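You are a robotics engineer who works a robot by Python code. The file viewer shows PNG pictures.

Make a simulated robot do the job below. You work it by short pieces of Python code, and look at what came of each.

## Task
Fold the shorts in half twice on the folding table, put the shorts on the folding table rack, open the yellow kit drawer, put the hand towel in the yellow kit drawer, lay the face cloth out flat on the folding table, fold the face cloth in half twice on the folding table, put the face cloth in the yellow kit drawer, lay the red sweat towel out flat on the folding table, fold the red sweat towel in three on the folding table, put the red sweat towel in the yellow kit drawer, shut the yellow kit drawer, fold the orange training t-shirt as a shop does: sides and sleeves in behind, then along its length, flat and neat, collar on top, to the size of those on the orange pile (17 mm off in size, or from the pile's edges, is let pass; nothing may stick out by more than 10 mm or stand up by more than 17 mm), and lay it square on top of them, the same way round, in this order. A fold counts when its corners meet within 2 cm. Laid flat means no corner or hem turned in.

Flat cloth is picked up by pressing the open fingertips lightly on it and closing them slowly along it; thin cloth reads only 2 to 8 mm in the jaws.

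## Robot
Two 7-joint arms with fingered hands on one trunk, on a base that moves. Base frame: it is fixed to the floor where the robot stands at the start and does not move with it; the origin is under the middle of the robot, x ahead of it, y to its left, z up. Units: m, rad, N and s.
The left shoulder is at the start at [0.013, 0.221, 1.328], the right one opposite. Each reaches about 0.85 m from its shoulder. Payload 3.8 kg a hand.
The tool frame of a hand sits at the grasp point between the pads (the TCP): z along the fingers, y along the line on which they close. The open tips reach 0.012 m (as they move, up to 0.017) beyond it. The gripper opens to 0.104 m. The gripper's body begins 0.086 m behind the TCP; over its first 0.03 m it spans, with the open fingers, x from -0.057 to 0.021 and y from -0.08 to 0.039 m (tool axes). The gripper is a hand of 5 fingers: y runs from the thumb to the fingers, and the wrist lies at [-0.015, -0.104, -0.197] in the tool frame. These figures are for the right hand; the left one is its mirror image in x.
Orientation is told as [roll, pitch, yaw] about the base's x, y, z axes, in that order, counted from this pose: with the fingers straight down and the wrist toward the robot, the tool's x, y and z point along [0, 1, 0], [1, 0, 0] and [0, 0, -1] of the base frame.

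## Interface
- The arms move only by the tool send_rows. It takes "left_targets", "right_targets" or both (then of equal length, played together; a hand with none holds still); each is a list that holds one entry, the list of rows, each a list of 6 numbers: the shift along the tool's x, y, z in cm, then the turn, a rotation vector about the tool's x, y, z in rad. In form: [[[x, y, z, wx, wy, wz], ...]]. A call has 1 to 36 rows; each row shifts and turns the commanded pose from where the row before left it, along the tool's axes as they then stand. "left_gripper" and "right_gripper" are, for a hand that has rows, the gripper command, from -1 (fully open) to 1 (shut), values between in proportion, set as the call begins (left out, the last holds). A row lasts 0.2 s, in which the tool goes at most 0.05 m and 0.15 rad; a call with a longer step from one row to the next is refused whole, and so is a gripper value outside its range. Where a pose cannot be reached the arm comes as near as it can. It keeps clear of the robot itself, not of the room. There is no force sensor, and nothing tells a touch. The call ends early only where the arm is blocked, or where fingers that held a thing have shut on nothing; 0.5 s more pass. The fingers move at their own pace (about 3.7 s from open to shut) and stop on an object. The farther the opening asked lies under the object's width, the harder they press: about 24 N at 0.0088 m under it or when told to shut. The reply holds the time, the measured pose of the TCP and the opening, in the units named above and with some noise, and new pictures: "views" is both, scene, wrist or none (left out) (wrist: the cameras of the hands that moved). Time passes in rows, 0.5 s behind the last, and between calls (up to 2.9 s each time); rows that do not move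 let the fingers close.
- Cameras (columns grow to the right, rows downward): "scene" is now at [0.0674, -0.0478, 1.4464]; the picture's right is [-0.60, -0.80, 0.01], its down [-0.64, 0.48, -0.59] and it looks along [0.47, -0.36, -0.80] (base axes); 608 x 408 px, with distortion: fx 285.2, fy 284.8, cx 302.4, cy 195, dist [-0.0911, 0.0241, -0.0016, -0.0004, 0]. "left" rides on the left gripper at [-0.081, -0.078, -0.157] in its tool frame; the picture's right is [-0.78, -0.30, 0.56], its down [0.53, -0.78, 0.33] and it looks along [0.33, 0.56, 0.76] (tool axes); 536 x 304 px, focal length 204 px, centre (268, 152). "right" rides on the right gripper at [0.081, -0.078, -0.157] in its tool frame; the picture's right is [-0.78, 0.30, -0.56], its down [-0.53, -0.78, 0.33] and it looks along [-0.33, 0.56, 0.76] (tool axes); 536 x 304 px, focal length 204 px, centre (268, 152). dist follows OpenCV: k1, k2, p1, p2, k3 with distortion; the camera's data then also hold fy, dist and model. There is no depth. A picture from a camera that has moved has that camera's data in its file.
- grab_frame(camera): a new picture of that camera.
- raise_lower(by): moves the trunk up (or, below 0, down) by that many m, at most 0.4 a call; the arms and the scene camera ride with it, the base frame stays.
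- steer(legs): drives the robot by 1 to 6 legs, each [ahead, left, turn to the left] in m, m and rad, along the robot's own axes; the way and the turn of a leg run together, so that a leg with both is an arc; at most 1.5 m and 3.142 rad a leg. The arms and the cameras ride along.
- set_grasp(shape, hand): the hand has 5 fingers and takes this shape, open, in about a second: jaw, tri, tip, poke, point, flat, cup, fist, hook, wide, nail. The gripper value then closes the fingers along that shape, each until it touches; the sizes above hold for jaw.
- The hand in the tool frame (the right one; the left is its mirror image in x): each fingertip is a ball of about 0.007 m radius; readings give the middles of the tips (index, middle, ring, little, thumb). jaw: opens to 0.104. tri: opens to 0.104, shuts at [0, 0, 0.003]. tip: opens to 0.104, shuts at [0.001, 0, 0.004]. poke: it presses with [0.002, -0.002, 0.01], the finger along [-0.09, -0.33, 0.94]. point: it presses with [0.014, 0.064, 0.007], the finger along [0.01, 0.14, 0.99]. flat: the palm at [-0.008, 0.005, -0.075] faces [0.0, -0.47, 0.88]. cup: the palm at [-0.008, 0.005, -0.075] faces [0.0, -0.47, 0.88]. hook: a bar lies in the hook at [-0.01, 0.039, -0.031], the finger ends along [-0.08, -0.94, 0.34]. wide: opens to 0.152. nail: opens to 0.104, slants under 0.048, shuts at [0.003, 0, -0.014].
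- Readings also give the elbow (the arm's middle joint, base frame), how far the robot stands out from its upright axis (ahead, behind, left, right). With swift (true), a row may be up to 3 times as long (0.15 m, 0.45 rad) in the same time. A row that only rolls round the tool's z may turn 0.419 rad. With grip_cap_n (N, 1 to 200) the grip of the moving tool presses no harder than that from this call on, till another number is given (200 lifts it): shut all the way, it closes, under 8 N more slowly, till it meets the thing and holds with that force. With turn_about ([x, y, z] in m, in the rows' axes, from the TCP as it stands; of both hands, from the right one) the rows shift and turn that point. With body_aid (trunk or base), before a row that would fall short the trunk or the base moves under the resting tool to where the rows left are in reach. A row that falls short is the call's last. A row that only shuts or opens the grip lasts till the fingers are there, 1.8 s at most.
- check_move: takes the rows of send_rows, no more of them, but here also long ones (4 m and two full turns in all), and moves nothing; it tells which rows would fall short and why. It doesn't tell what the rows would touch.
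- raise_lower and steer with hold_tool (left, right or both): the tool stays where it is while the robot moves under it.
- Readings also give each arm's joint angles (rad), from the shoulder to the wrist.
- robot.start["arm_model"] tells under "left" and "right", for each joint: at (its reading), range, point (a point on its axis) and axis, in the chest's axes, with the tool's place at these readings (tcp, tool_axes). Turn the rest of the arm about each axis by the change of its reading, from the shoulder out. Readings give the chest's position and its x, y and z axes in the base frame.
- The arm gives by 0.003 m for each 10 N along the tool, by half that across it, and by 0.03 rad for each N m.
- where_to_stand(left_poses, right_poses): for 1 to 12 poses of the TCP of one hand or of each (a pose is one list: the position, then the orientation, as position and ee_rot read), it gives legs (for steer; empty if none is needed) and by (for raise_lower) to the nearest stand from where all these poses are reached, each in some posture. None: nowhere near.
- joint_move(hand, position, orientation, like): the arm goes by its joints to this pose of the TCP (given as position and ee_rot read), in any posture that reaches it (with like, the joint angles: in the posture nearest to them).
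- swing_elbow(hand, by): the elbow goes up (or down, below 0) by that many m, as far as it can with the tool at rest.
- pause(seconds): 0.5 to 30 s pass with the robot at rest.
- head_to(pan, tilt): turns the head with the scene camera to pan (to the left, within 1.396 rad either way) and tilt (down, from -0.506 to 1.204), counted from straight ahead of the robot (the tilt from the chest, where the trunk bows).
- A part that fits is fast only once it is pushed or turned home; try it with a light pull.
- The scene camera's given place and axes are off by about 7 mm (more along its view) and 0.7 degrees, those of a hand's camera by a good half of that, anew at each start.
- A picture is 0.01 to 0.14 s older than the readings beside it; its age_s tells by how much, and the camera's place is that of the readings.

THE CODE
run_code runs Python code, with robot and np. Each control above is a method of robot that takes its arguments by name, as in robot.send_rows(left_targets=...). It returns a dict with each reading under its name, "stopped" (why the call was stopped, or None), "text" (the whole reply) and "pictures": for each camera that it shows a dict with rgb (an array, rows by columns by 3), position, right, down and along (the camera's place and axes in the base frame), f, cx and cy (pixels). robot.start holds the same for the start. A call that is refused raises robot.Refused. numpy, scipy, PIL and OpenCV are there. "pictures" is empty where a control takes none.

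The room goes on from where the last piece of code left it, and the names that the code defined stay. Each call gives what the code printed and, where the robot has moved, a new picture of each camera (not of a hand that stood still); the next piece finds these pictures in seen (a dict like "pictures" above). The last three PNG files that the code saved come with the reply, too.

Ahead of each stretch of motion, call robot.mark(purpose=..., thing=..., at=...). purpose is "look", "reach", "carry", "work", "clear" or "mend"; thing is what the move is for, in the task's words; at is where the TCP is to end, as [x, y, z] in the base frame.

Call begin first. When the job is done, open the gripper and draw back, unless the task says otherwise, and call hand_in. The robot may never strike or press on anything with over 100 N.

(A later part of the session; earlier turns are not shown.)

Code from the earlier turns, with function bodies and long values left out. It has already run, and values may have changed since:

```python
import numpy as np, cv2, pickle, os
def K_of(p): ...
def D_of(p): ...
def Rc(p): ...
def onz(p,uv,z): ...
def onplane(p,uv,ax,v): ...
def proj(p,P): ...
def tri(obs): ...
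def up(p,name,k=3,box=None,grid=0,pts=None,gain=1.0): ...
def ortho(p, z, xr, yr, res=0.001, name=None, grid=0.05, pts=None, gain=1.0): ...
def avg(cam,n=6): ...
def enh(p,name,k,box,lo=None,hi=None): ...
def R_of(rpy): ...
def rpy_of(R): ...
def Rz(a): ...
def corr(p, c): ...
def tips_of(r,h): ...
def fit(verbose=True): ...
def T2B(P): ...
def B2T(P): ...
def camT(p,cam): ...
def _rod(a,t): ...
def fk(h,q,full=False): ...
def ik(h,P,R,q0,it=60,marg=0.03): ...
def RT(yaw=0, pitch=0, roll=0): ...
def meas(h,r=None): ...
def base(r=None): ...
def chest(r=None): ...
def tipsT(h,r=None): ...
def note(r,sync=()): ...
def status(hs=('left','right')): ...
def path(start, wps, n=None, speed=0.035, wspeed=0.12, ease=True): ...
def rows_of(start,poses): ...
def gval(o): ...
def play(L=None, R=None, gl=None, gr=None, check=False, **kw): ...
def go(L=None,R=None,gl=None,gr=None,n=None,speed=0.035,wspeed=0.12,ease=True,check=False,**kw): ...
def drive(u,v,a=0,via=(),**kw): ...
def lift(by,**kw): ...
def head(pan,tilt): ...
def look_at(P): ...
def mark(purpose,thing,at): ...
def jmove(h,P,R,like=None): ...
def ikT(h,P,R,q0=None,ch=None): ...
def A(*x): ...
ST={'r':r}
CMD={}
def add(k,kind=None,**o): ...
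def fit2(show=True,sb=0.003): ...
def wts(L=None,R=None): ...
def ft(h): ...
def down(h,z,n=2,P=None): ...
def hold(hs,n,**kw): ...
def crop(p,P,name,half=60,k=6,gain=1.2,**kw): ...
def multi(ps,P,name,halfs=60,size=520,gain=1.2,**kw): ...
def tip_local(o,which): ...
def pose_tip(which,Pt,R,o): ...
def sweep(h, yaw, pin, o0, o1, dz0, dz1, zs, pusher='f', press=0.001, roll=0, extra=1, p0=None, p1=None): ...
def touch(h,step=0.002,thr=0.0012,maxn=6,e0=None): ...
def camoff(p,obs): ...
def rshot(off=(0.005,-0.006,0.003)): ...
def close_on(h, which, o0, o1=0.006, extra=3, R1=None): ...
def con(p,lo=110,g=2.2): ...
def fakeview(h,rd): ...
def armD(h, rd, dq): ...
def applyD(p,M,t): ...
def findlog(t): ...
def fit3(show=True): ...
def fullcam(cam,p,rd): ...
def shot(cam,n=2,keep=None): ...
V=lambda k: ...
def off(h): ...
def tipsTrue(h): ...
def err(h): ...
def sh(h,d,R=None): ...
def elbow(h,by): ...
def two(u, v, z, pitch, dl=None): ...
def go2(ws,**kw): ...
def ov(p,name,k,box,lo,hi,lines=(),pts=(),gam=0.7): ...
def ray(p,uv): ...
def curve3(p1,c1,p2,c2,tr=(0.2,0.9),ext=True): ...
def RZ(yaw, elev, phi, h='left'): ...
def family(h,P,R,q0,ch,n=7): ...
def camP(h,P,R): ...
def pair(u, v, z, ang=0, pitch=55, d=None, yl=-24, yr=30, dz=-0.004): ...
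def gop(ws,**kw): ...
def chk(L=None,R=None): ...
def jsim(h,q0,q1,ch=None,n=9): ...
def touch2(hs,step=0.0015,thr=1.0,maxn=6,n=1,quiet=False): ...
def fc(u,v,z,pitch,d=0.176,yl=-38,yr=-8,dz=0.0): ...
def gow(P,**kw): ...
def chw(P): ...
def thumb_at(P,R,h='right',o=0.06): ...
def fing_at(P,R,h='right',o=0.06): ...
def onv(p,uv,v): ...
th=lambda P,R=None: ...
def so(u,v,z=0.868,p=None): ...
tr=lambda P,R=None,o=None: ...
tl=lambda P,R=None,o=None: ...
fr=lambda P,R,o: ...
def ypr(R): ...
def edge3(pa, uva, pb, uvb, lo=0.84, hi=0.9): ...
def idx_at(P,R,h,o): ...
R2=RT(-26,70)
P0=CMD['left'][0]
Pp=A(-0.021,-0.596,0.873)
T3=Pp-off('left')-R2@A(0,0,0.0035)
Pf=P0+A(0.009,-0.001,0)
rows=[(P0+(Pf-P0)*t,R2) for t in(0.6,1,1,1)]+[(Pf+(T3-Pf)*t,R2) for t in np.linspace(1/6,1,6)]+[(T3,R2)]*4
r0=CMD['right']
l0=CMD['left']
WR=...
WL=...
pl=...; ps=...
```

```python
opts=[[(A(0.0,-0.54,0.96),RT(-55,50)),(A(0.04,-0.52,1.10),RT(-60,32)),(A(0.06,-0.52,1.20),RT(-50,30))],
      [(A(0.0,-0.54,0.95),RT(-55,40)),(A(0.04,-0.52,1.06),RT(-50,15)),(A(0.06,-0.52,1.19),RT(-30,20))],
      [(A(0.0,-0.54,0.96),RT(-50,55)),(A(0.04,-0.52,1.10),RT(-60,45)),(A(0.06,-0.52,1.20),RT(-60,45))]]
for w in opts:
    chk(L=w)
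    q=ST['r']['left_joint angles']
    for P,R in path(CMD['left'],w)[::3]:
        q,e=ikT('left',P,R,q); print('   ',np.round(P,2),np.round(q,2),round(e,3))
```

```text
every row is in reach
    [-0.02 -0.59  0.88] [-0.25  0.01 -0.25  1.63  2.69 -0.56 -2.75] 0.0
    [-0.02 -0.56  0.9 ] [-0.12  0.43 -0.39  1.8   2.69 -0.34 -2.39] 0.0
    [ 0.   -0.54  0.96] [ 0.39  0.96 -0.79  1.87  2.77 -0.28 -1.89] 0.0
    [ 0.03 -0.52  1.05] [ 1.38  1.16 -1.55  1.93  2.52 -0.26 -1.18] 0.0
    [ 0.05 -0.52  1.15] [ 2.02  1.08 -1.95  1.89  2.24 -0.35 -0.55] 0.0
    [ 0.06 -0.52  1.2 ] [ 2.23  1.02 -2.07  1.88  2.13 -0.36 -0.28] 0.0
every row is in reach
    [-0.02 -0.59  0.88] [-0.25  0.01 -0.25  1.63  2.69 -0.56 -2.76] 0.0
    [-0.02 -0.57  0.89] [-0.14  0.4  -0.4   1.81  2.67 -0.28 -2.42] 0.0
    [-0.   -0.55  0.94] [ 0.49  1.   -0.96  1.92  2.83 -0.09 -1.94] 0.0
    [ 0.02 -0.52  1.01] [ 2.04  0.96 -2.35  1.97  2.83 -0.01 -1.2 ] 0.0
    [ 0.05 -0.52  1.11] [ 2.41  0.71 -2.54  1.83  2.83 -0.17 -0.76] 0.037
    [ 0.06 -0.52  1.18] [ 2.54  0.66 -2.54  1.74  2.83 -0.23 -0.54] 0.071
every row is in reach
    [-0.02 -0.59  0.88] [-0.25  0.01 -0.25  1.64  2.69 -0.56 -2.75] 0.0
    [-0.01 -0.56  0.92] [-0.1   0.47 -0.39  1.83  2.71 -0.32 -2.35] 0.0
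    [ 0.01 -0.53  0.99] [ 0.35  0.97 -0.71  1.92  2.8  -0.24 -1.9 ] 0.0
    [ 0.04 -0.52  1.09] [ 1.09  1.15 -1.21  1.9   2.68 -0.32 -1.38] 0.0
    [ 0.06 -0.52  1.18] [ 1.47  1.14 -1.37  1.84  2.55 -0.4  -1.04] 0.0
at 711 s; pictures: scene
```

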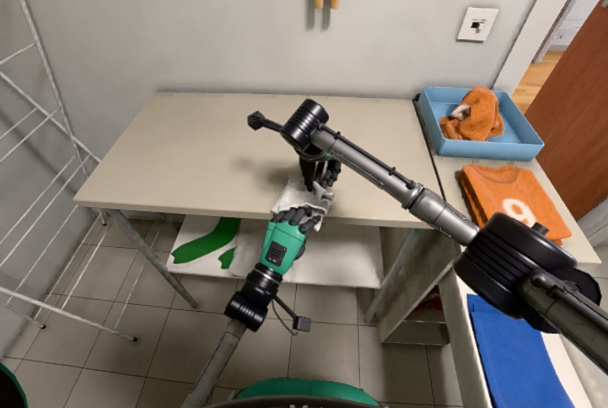

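```python
WL=[(l0[0]+A(0.0,0.002,0.004),l0[1]),(A(0.0,-0.52,0.95),RT(-58,50)),(A(0.04,-0.46,1.08),RT(-60,30)),(A(0.06,-0.47,1.20),RT(-48,25))]
WR=[(r0[0]+A(0.004,-0.01,0.045),RT(-15,-6)),(A(0.06,-0.70,0.97),RT(15,10)),(A(0.04,-0.74,0.98),RT(40,28)),(A(0.03,-0.72,0.99),RT(55,42))]
if chk(L=WL,R=WR):
    mark('mend','face cloth',WL[-1][0])
    hold(['right'],3,gr=gval(0.06))
    go(L=[WL[0]],R=[WR[0]],n=3,ease=False)
    go(L=WL[1:],R=WR[1:],speed=0.03)
    hold(['left'],2)
    status()
    ps=shot('scene',4); pl=shot('left',4); pr=shot('right',4)
    up(ps,'a.png',2,gain=1.2); up(pr,'b.png',2); up(pl,'c.png',2)
```

```text
every row is in reach
t 719.0 base [-0.4841 -0.6142 -0.0035] chest [-0.4955 -0.6127  1.2431] trunk [-0.314, 0.143] out [0.59, 0.34, 0.54, 0.54]
  left [ 0.06   -0.4704  1.2   ] err [-0.0191 -0.35    0.    ] mm [-0.001  0.002  0.001] open 0.0 q [1.332, 1.065, -0.942, 1.845, 1.653, -0.888, -0.129] elb [-0.2945 -0.1479  1.2109]
  right [ 0.0292 -0.7193  0.991 ] err [-0.8122  0.6645  1.    ] mm [-0.001 -0.004  0.   ] open 0.06 q [0.52, 1.007, -0.745, 1.855, 2.171, -0.365, -1.18] elb [-0.3589 -1.0704  1.0961]
at 721 s; pictures: scene, right, left, a.png, b.png, c.png
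```

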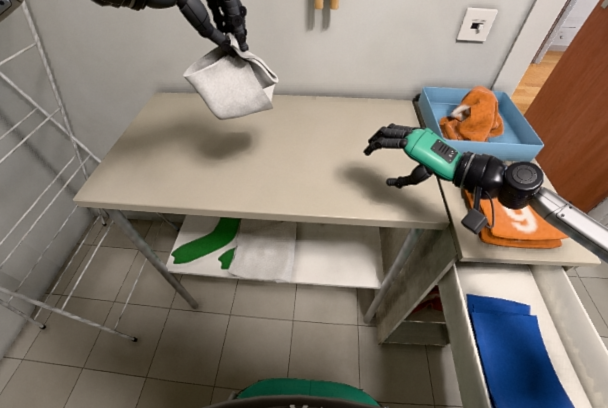

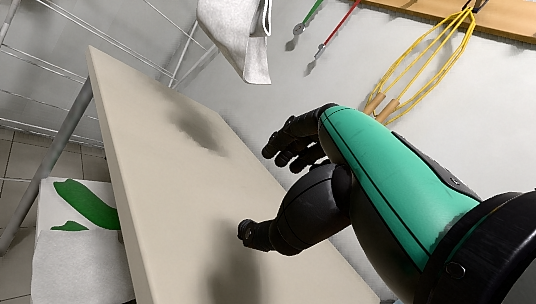

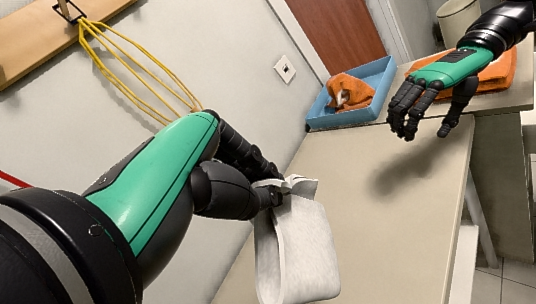

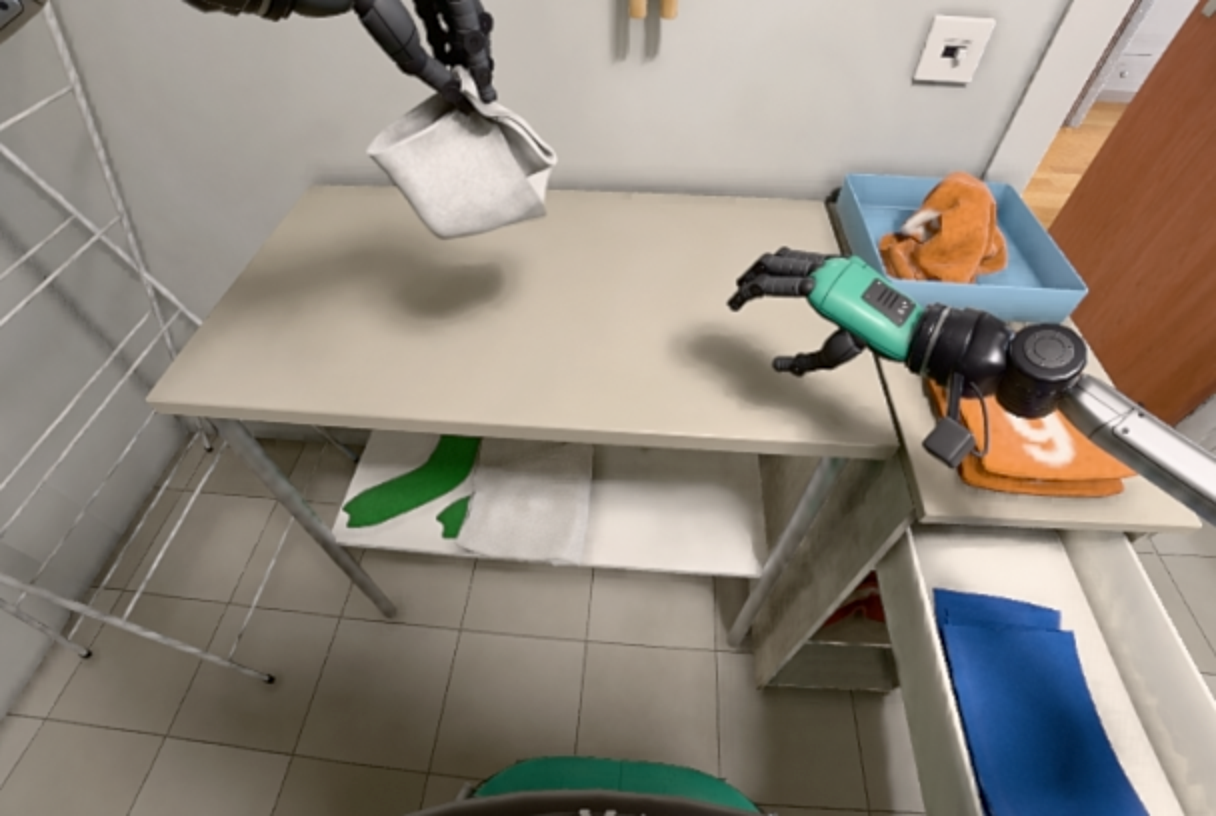

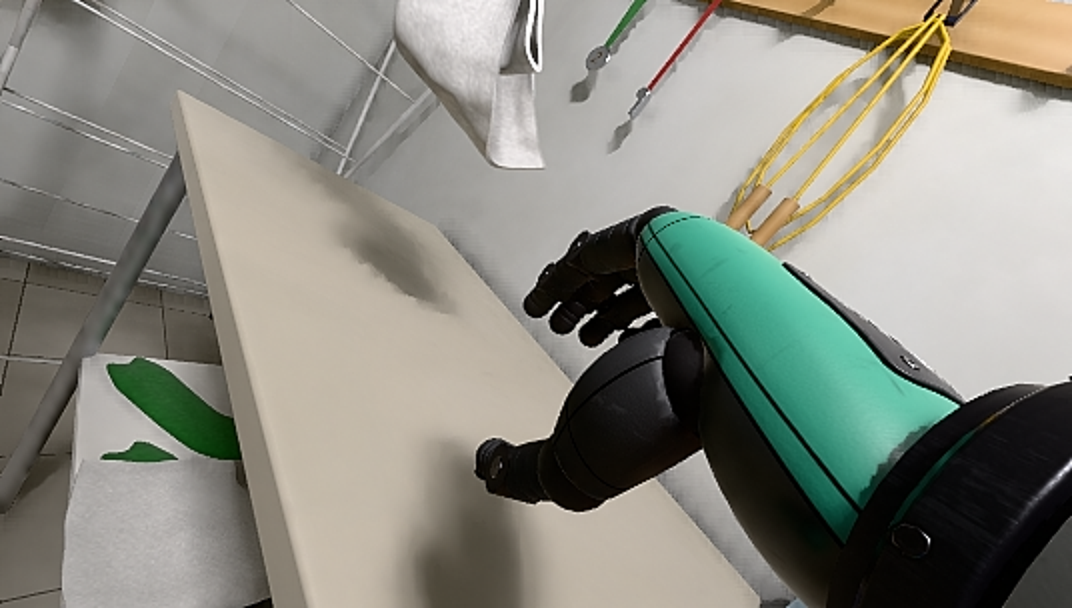

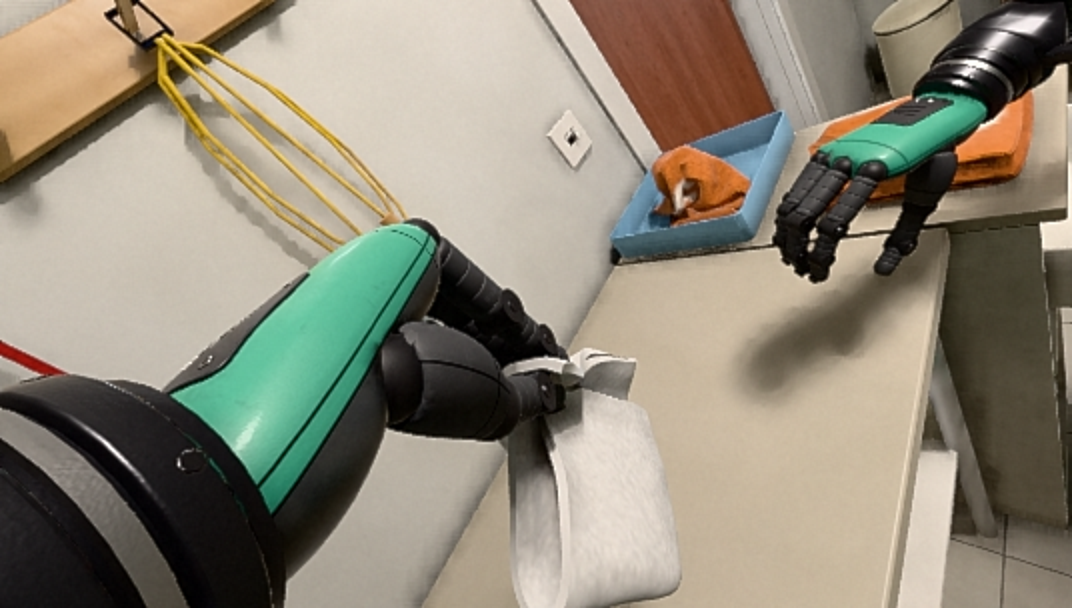

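```python
up(ps,'a.png',9,(175,20,295,125),10); up(pr,'b.png',9,(185,0,290,95),10); up(pl,'c.png',7,(235,160,350,304),10)
```

```text
at 721 s; pictures: a.png, b.png, c.png
```

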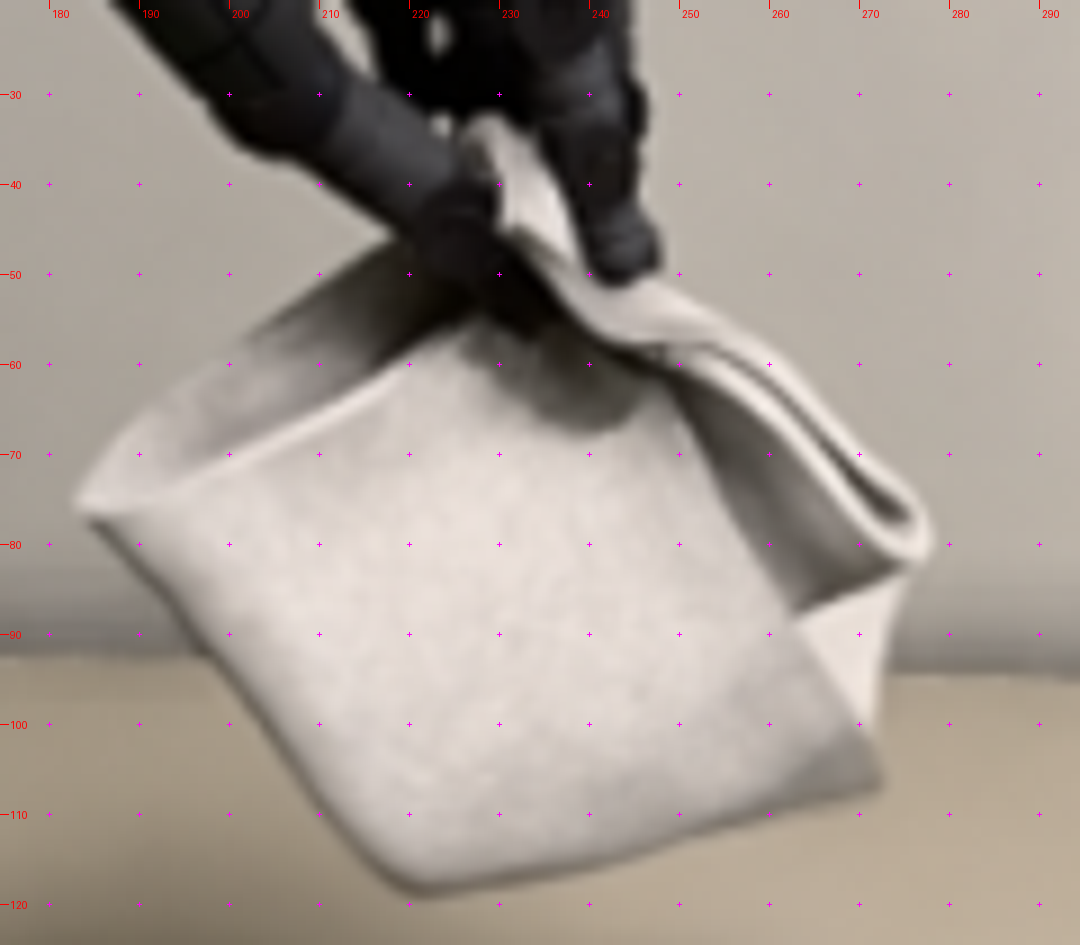

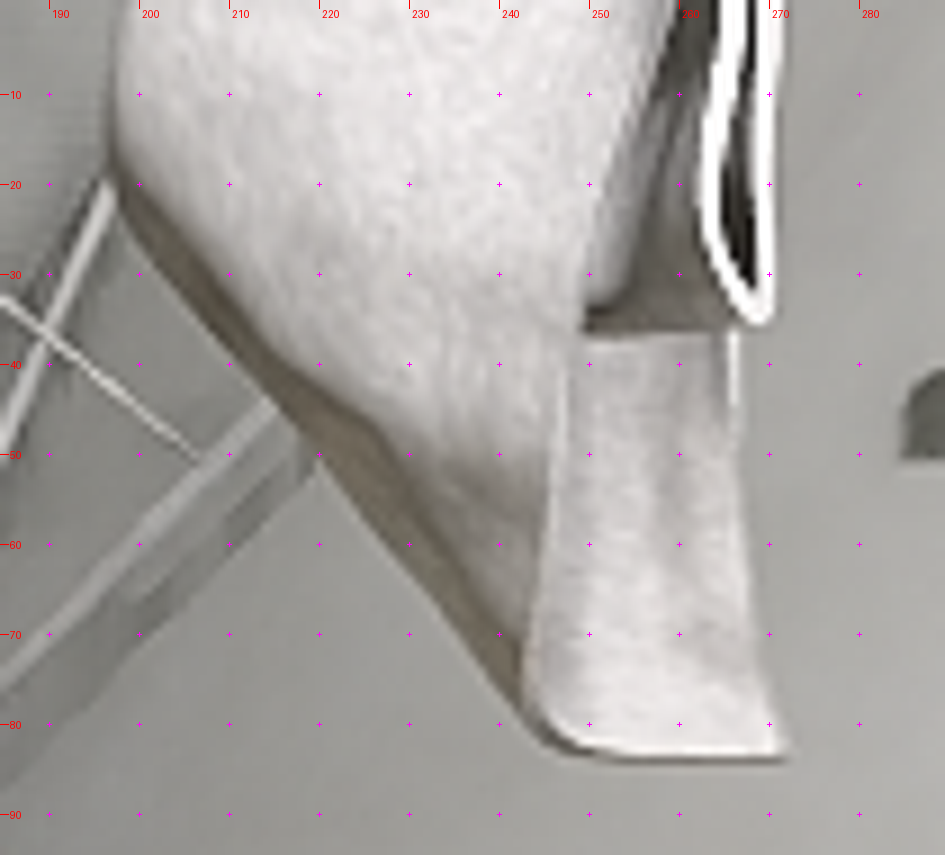

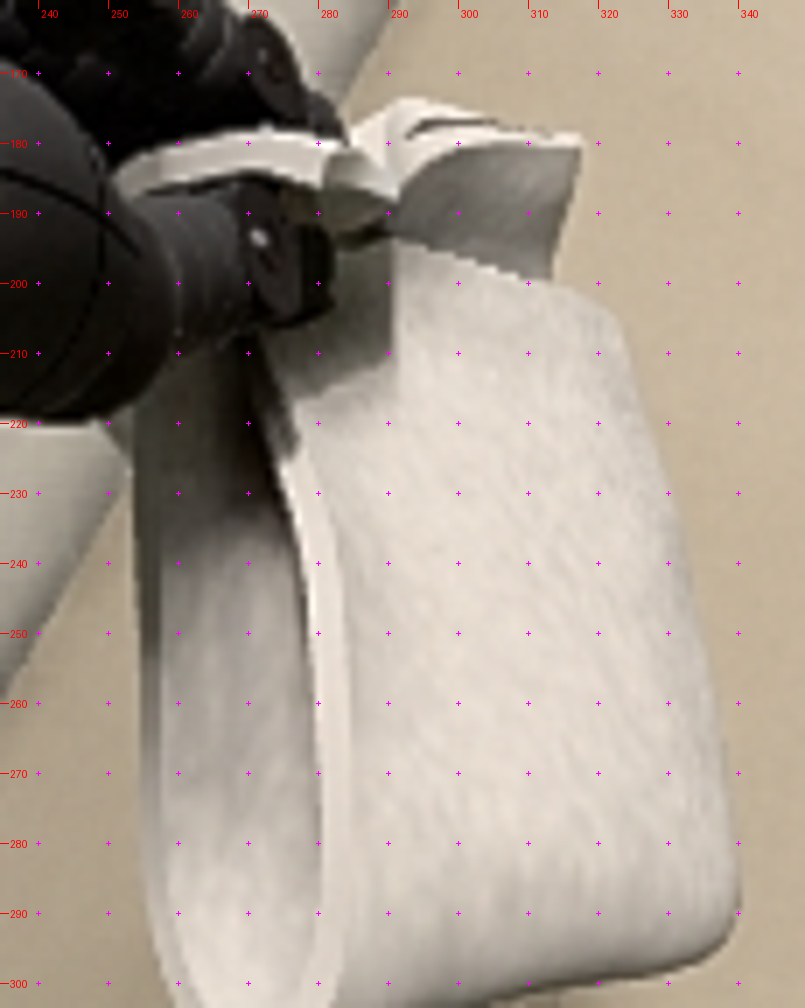

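```python
WL=[(A(0.05,-0.50,1.11),RT(-100,15))]
if chk(L=WL):
    go(L=WL,speed=0.03); hold(['left'],2)
    status()
    ps=shot('scene',4); pl=shot('left',4); pr=shot('right',4)
    up(ps,'a.png',7,(200,50,330,190),10); up(pr,'b.png',5,(130,0,330,170),10)
```

```text
every row is in reach
t 724.4 base [-0.4841 -0.6142 -0.0035] chest [-0.4954 -0.6127  1.2431] trunk [-0.314, 0.143] out [0.63, 0.34, 0.45, 0.54]
  left [ 0.0494 -0.5003  1.11  ] err [-0.5531 -0.2969  0.    ] mm [0.    0.003 0.003] open 0.0 q [1.351, 0.618, -0.981, 1.183, 2.051, -1.552, -1.171] elb [-0.2075 -0.2432  1.189 ]
  right [ 0.0292 -0.7192  0.9909] err [-0.7953  0.7631  0.9   ] mm [-0.001 -0.004  0.   ] open 0.06 q [0.543, 1.019, -0.775, 1.855, 2.21, -0.353, -1.206] elb [-0.3582 -1.0715  1.1002]
at 724 s; pictures: scene, left, a.png, b.png
```

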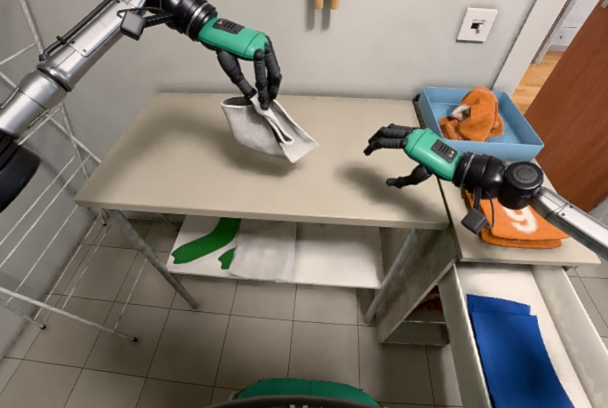

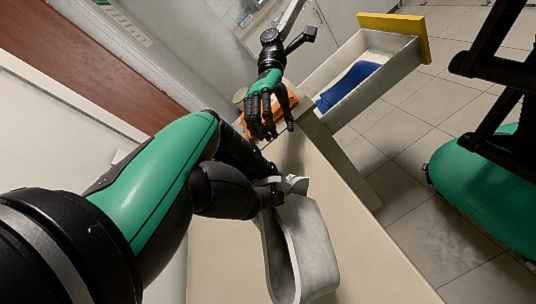

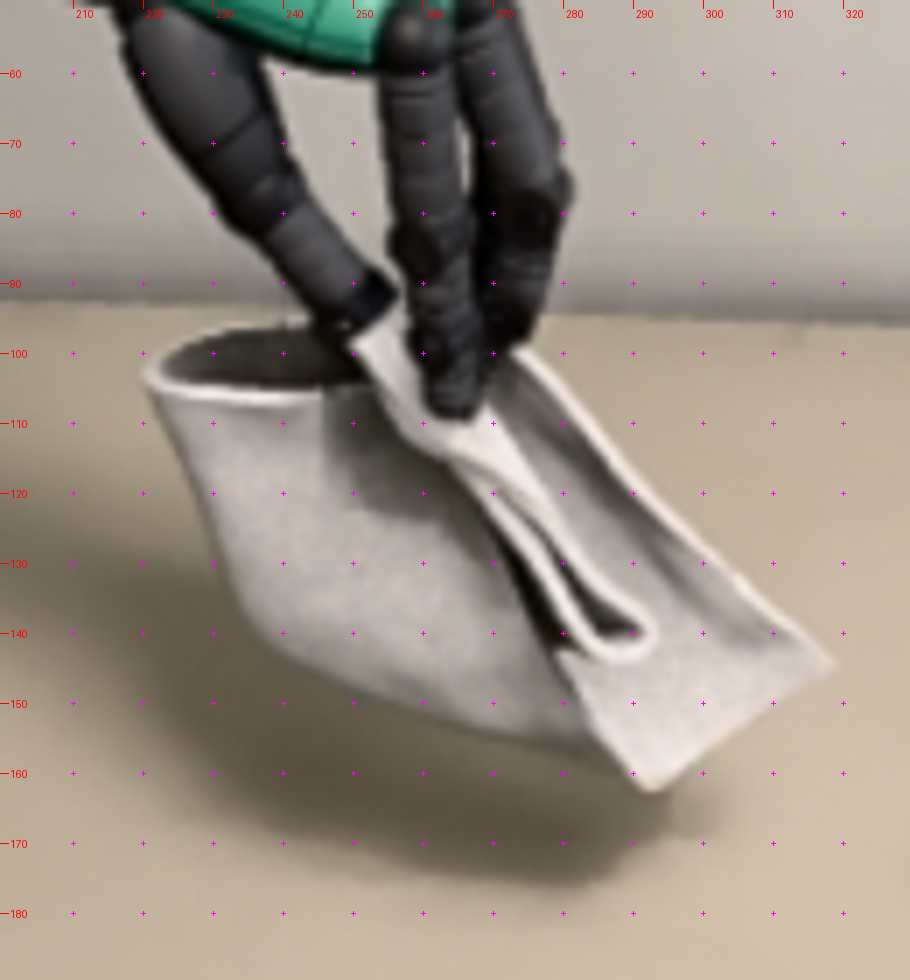

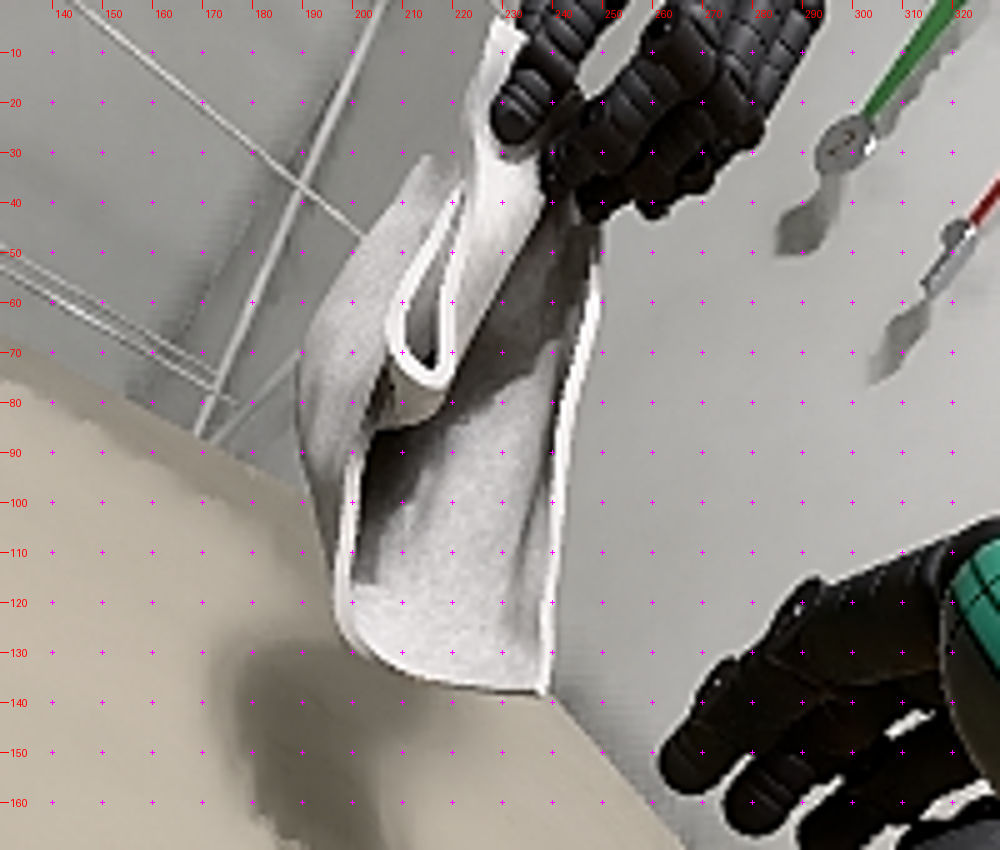

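```python
Cc,r_=tri([(ps,(319,144.5)),(pr,(238.5,138))]); print(Cc,r_)
print('hem'); Eh=edge3(ps,[(311,149.5),(303,155),(296,160),(292,162.3),(285,154)],pr,[(238.5,138),(225,137.5),(212,135),(203,131),(198,124),(198,110),(200,90)],0.9,1.1)
print('end'); Ee=edge3(ps,[(311,138),(303,131.5),(295,124),(287,115),(279,105)],pr,[(238.5,138),(239.5,120),(241,100),(242.5,85),(246,68),(249,55),(249.5,40)],0.92,1.15)
X=np.r_[[Cc],Eh[:2],Ee[:3]]; n=np.linalg.svd(X-X.mean(0))[2][2]
e1=(Eh[1]-Cc)/np.linalg.norm(Eh[1]-Cc); e2=(Ee[1]-Cc)/np.linalg.norm(Ee[1]-Cc); print(n,e1,e2,e1@e2)
```

```text
[ 0.0939 -0.5997  0.9849] [array([ 0. , -0.1]), array([-0.1,  0. ])]
hem
(311, 149.5) [ 0.0909 -0.5832  0.9725] 0.1
(303, 155) [ 0.0843 -0.5666  0.9617] 0.2
(296, 160) [ 0.0399 -0.5565  0.9875] 0.1
(292, 162.3) [ 0.0618 -0.5452  0.96  ] 0.8
(285, 154) [ 0.0457 -0.5344  0.9967] 0.0
end
(311, 138) [ 0.0955 -0.5825  0.9995] 0.0
(303, 131.5) [ 0.096  -0.566   1.0149] 0.1
(295, 124) [ 0.0925 -0.5506  1.035 ] 0.1
(287, 115) [ 0.0884 -0.5363  1.058 ] 0.1
(279, 105) [ 0.0871 -0.5226  1.08  ] 0.0
[-0.9666 -0.1962  0.1648] [-0.2294  0.7967 -0.5592] [0.0469 0.7461 0.6642] 0.21219978088965386
at 724 s; pictures: none, as the robot has not moved
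```

```python
R3=RT(9,0,50)
Pp=A(0.0915,-0.576,0.987); T4=Pp-off('right')-R3@A(0,0,0.0035)
WR=[(A(0.085,-0.67,1.0),RT(22,12,35)),(T4+A(0.004,-0.045,0.004),R3),(T4,R3)]
print(R3)
if chk(R=WR):
    mark('reach','face cloth',T4)
    go(R=WR,speed=0.025,gr=gval(0.04))
    status(['right']); print(tipsTrue('right'))
    ps=shot('scene',4); pr=shot('right',4)
    up(ps,'a.png',7,(220,70,350,190),10); up(pr,'b.png',5,(150,100,330,270),10)
```

```text
[[-0.1006  0.9877 -0.1198]
 [ 0.6349  0.1564  0.7566]
 [ 0.766   0.     -0.6428]]
every row is in reach
t 728.4 base [-0.4841 -0.6142 -0.0035] chest [-0.495  -0.6125  1.2426] trunk [-0.314, 0.143] out [0.64, 0.34, 0.45, 0.44]
  right [ 0.0895 -0.5774  0.9892] err [-1.0466  0.7952  1.6331] mm [ 0.001 -0.002 -0.003] open 0.04 q [1.337, 0.637, -1.564, 1.51, 1.482, -0.365, 0.946] elb [-0.2143 -0.9846  1.1689]
[[ 0.1175 -0.5675  0.9927]
 [ 0.1182 -0.5793  0.9803]
 [ 0.1212 -0.5924  0.9706]
 [ 0.1269 -0.6101  0.9668]
 [ 0.0628 -0.5809  0.989 ]]
at 728 s; pictures: scene, right, a.png, b.png
```

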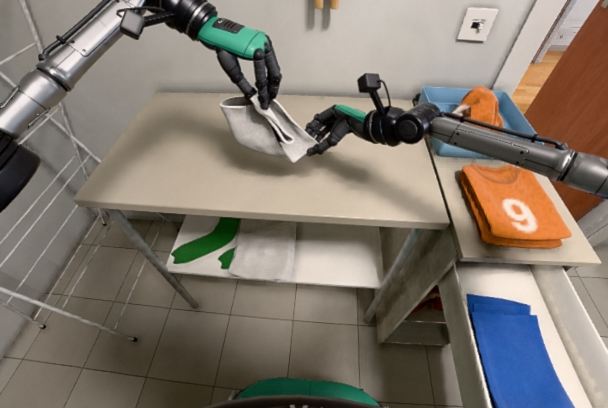

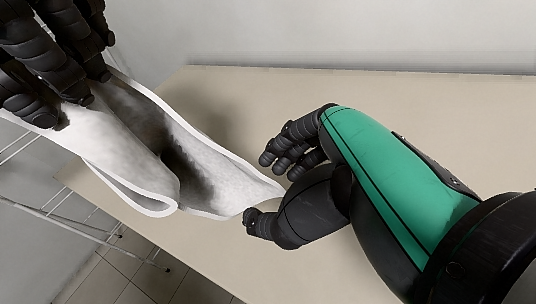

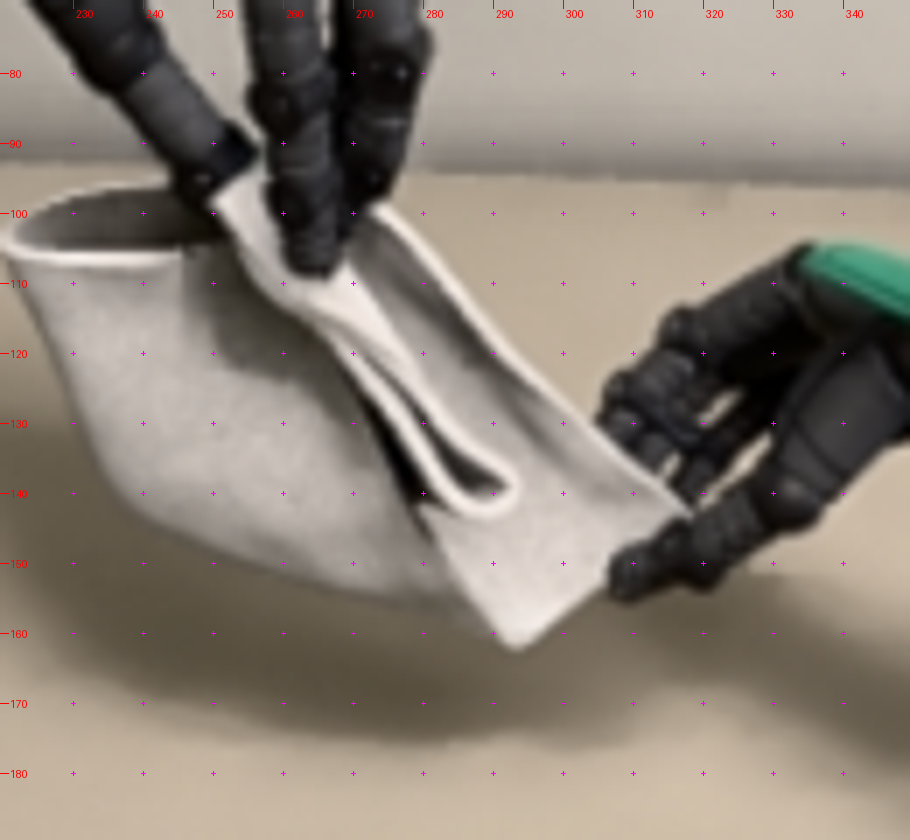

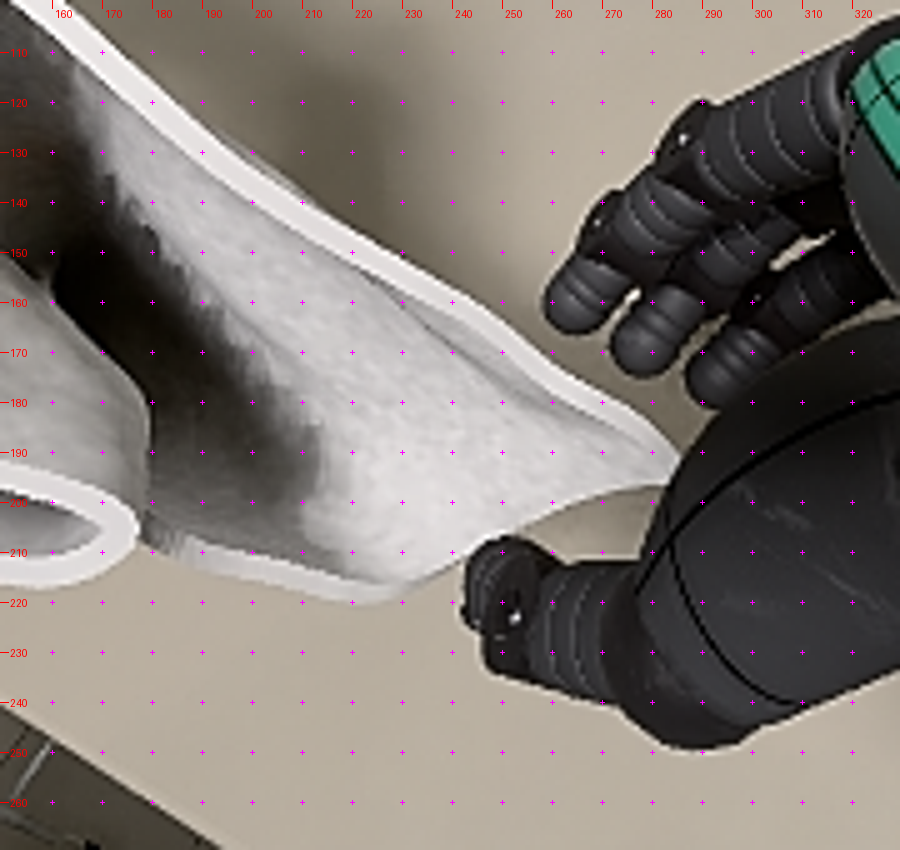

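```python
go(R=[(T4+A(0,0.002,0),R3)],n=9,gr=1.0)
print(ST['r']['right_opening'],tipsTrue('right'))
l0=CMD['left']
WL=[(l0[0]+A(0,0.03,0.02),RT(-92,15)),(A(0.04,-0.40,1.09),RT(-70,25)),(A(0.03,-0.36,1.04),RT(-55,35))]
WR=[(T4+A(0,-0.015,0.02),R3),(A(0.09,-0.63,1.11),RT(9,8,28)),(A(0.08,-0.63,1.205),RT(5,15,10))]
if chk(L=WL,R=WR):
    mark('mend','face cloth',WR[-1][0])
    hold(['left'],4,gl=gval(0.045))
    go(L=WL,R=WR,speed=0.03); hold(['right'],2)
    status()
    ps=shot('scene',4); pl=shot('left',4); pr=shot('right',4)
    up(ps,'a.png',5,(230,0,400,200),10); up(pl,'b.png',2); up(pr,'c.png',2)
```

```text
0.0 [[ 0.0928 -0.5709  0.9919]
 [ 0.0943 -0.5797  0.981 ]
 [ 0.0939 -0.5954  0.9699]
 [ 0.0977 -0.6134  0.9663]
 [ 0.0817 -0.5776  0.9877]]
every row is in reach
t 737.8 base [-0.4841 -0.6142 -0.0035] chest [-0.4954 -0.6126  1.2443] trunk [-0.314, 0.143] out [0.6, 0.34, 0.57, 0.43]
  left [ 0.0291 -0.36    1.0403] err [-0.9443 -0.0028  0.3   ] mm [ 0.003 -0.001 -0.003] open 0.0448 q [0.597, 1.332, -0.689, 1.744, 2.52, -0.663, -1.312] elb [-0.391  -0.1121  1.179 ]
  right [ 0.0779 -0.6299  1.2066] err [-2.1312  0.1014  1.6   ] mm [ 0.004 -0.002  0.   ] open 0.0 q [1.92, 0.634, -1.559, 1.81, 1.075, -1.159, 1.265] elb [-0.2152 -0.9835  1.3159]
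at 741 s; pictures: scene, right, left, a.png, b.png, c.png
```

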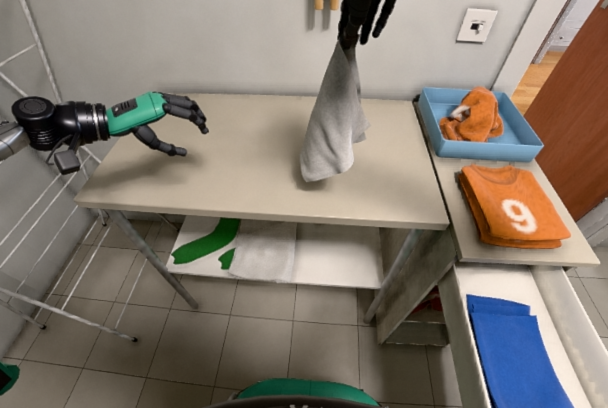

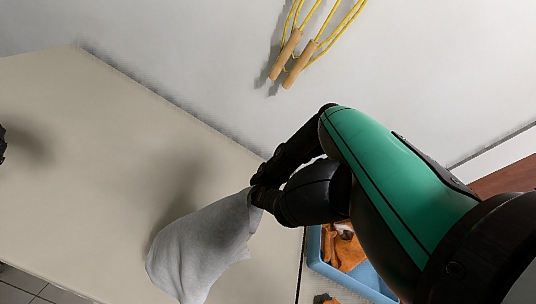

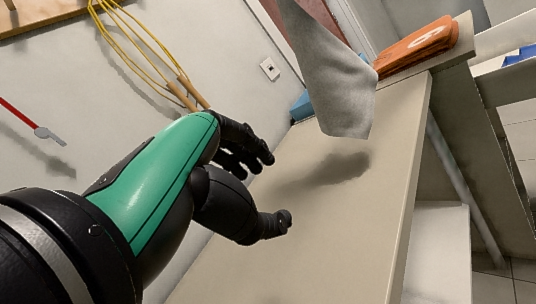

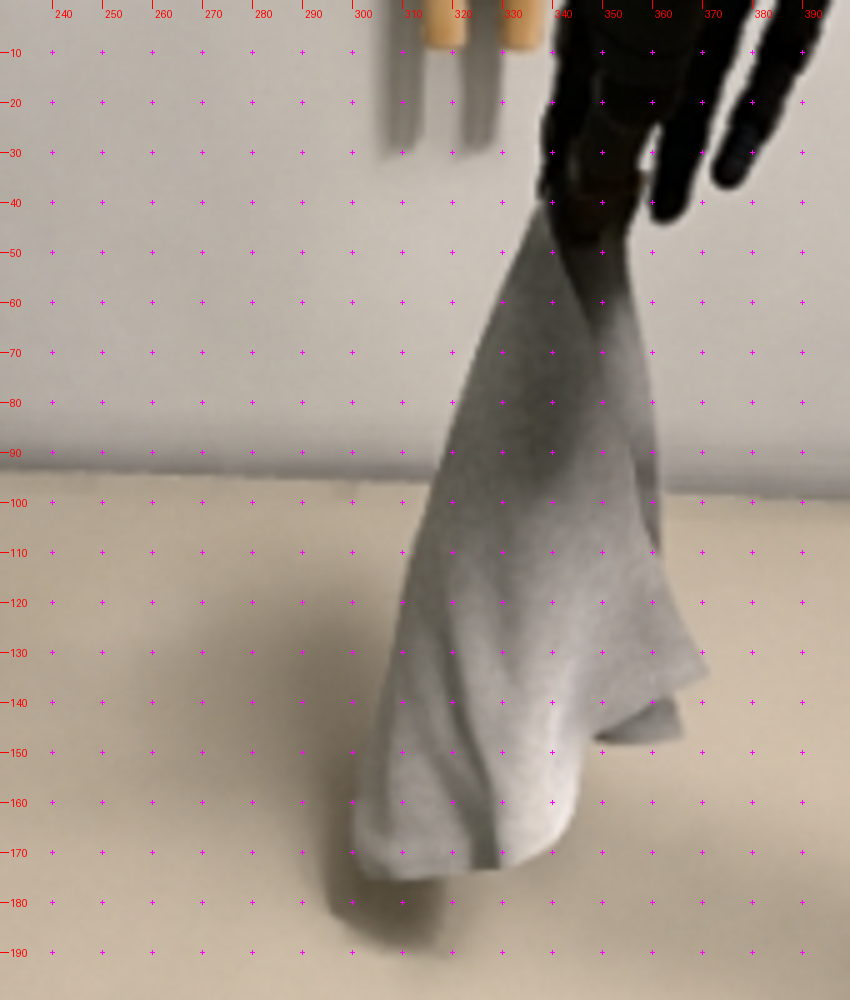

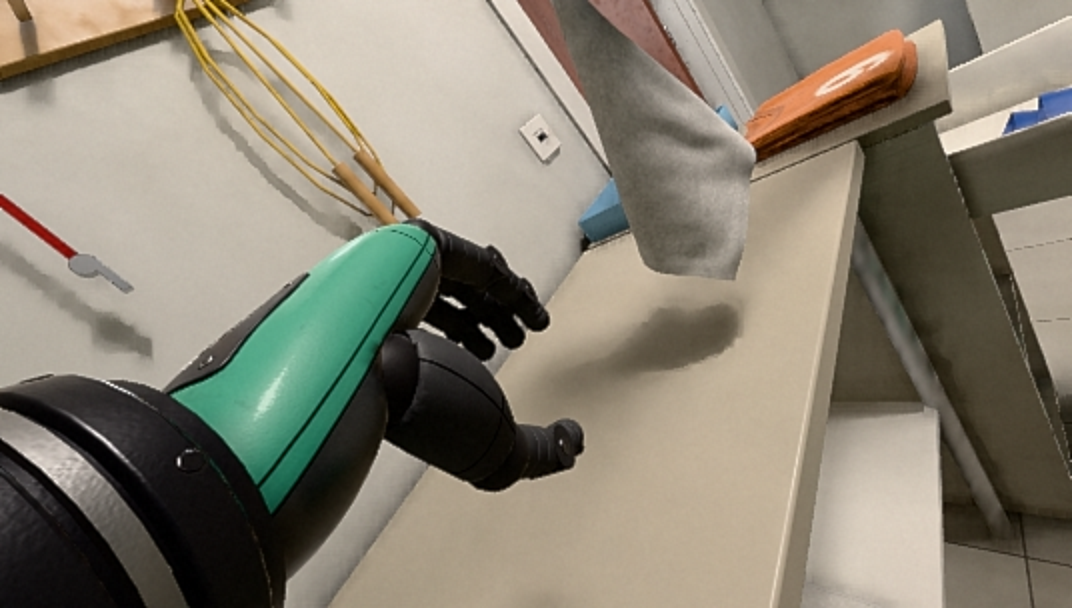

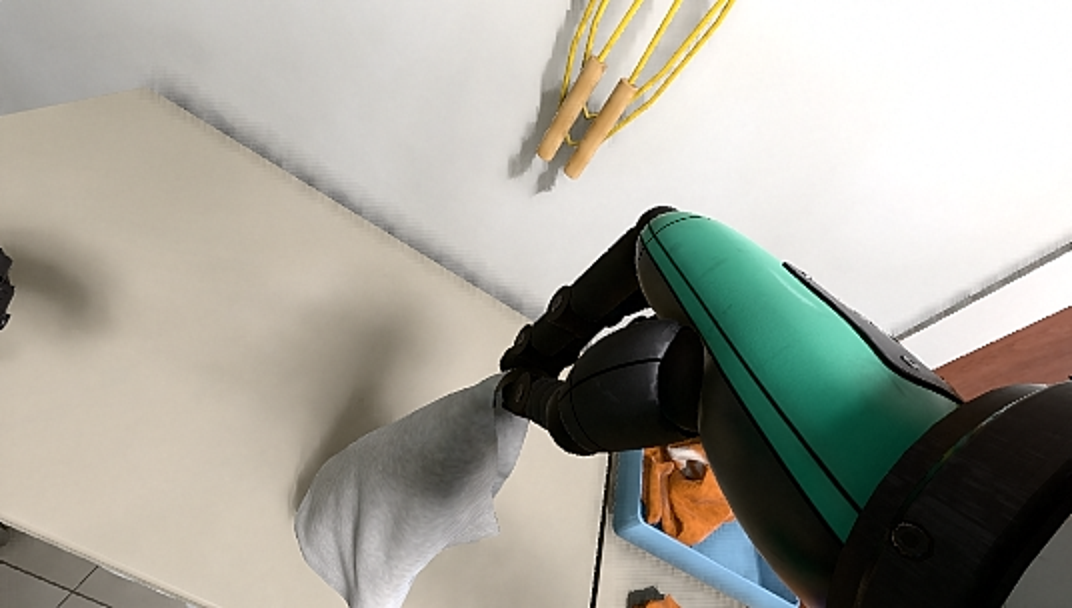

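```python
C0=tipsTrue('right')[[0,1,4]].mean(0); print(C0)
for nm,o_ in dict(side=[(ps,(371,134)),(pr,(249,265))],bot=[(ps,(329,173)),(pl,(368,139.5))],bot2=[(ps,(303,175)),(pl,(368,139.5))],bot3=[(ps,(303,175)),(pl,(328,136))],fl=[(ps,(335,172)),(pl,(378,76))]).items():
    X,r_=tri(o_); print(nm,X,r_,np.linalg.norm(X-C0))
for z in(0.92,0.95,0.98,1.0): X=onz(ps,(366,147),z); print(X,np.linalg.norm(X-C0),proj(pl,X),proj(pr,X))
up(pr,'a.png',7,(135,170,285,304),10,gain=1.3); up(pl,'b.png',6,(270,0,400,150),10,gain=1.3); up(ps,'c.png',6,(285,20,400,190),10,gain=1.6)
```

```text
[ 0.0793 -0.6322  1.2046]
side [ 0.0897 -0.7029  1.0235] [array([ 0.7, -0.2]), array([-0.9, -0.2])] 0.19471928818502962
bot [ 0.0874 -0.6247  0.8902] [array([-0.8,  5.8]), array([-6.6, -2.7])] 0.3145895114722447
bot2 [ 0.0505 -0.5681  0.9251] [array([-0.4,  3.7]), array([-4.6, -1.8])] 0.28820025245579983
bot3 [ 0.0855 -0.5636  0.936 ] [array([ -1.2, -11.3]), array([13.7,  3.3])] 0.27726650598866687
fl [ 0.0085 -0.633   0.9929] [array([ 0. , -0.1]), array([0.2, 0. ])] 0.22328694559785764
[ 0.1731 -0.7132  0.92  ] 0.3104494104527867 [333.2874 114.4288] [244.5066 240.4085]
[ 0.1369 -0.7061  0.95  ] 0.2713265945500149 [338.4396 101.5773] [241.4921 250.7505]
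[ 0.1007 -0.699   0.98  ] 0.23532401494693495 [344.5493  86.3375] [237.6625 263.8888]
[ 0.0766 -0.6943  1.    ] 0.21384108531170448 [349.2948  74.5004] [234.4772 274.8165]
at 741 s; pictures: a.png, b.png, c.png
```

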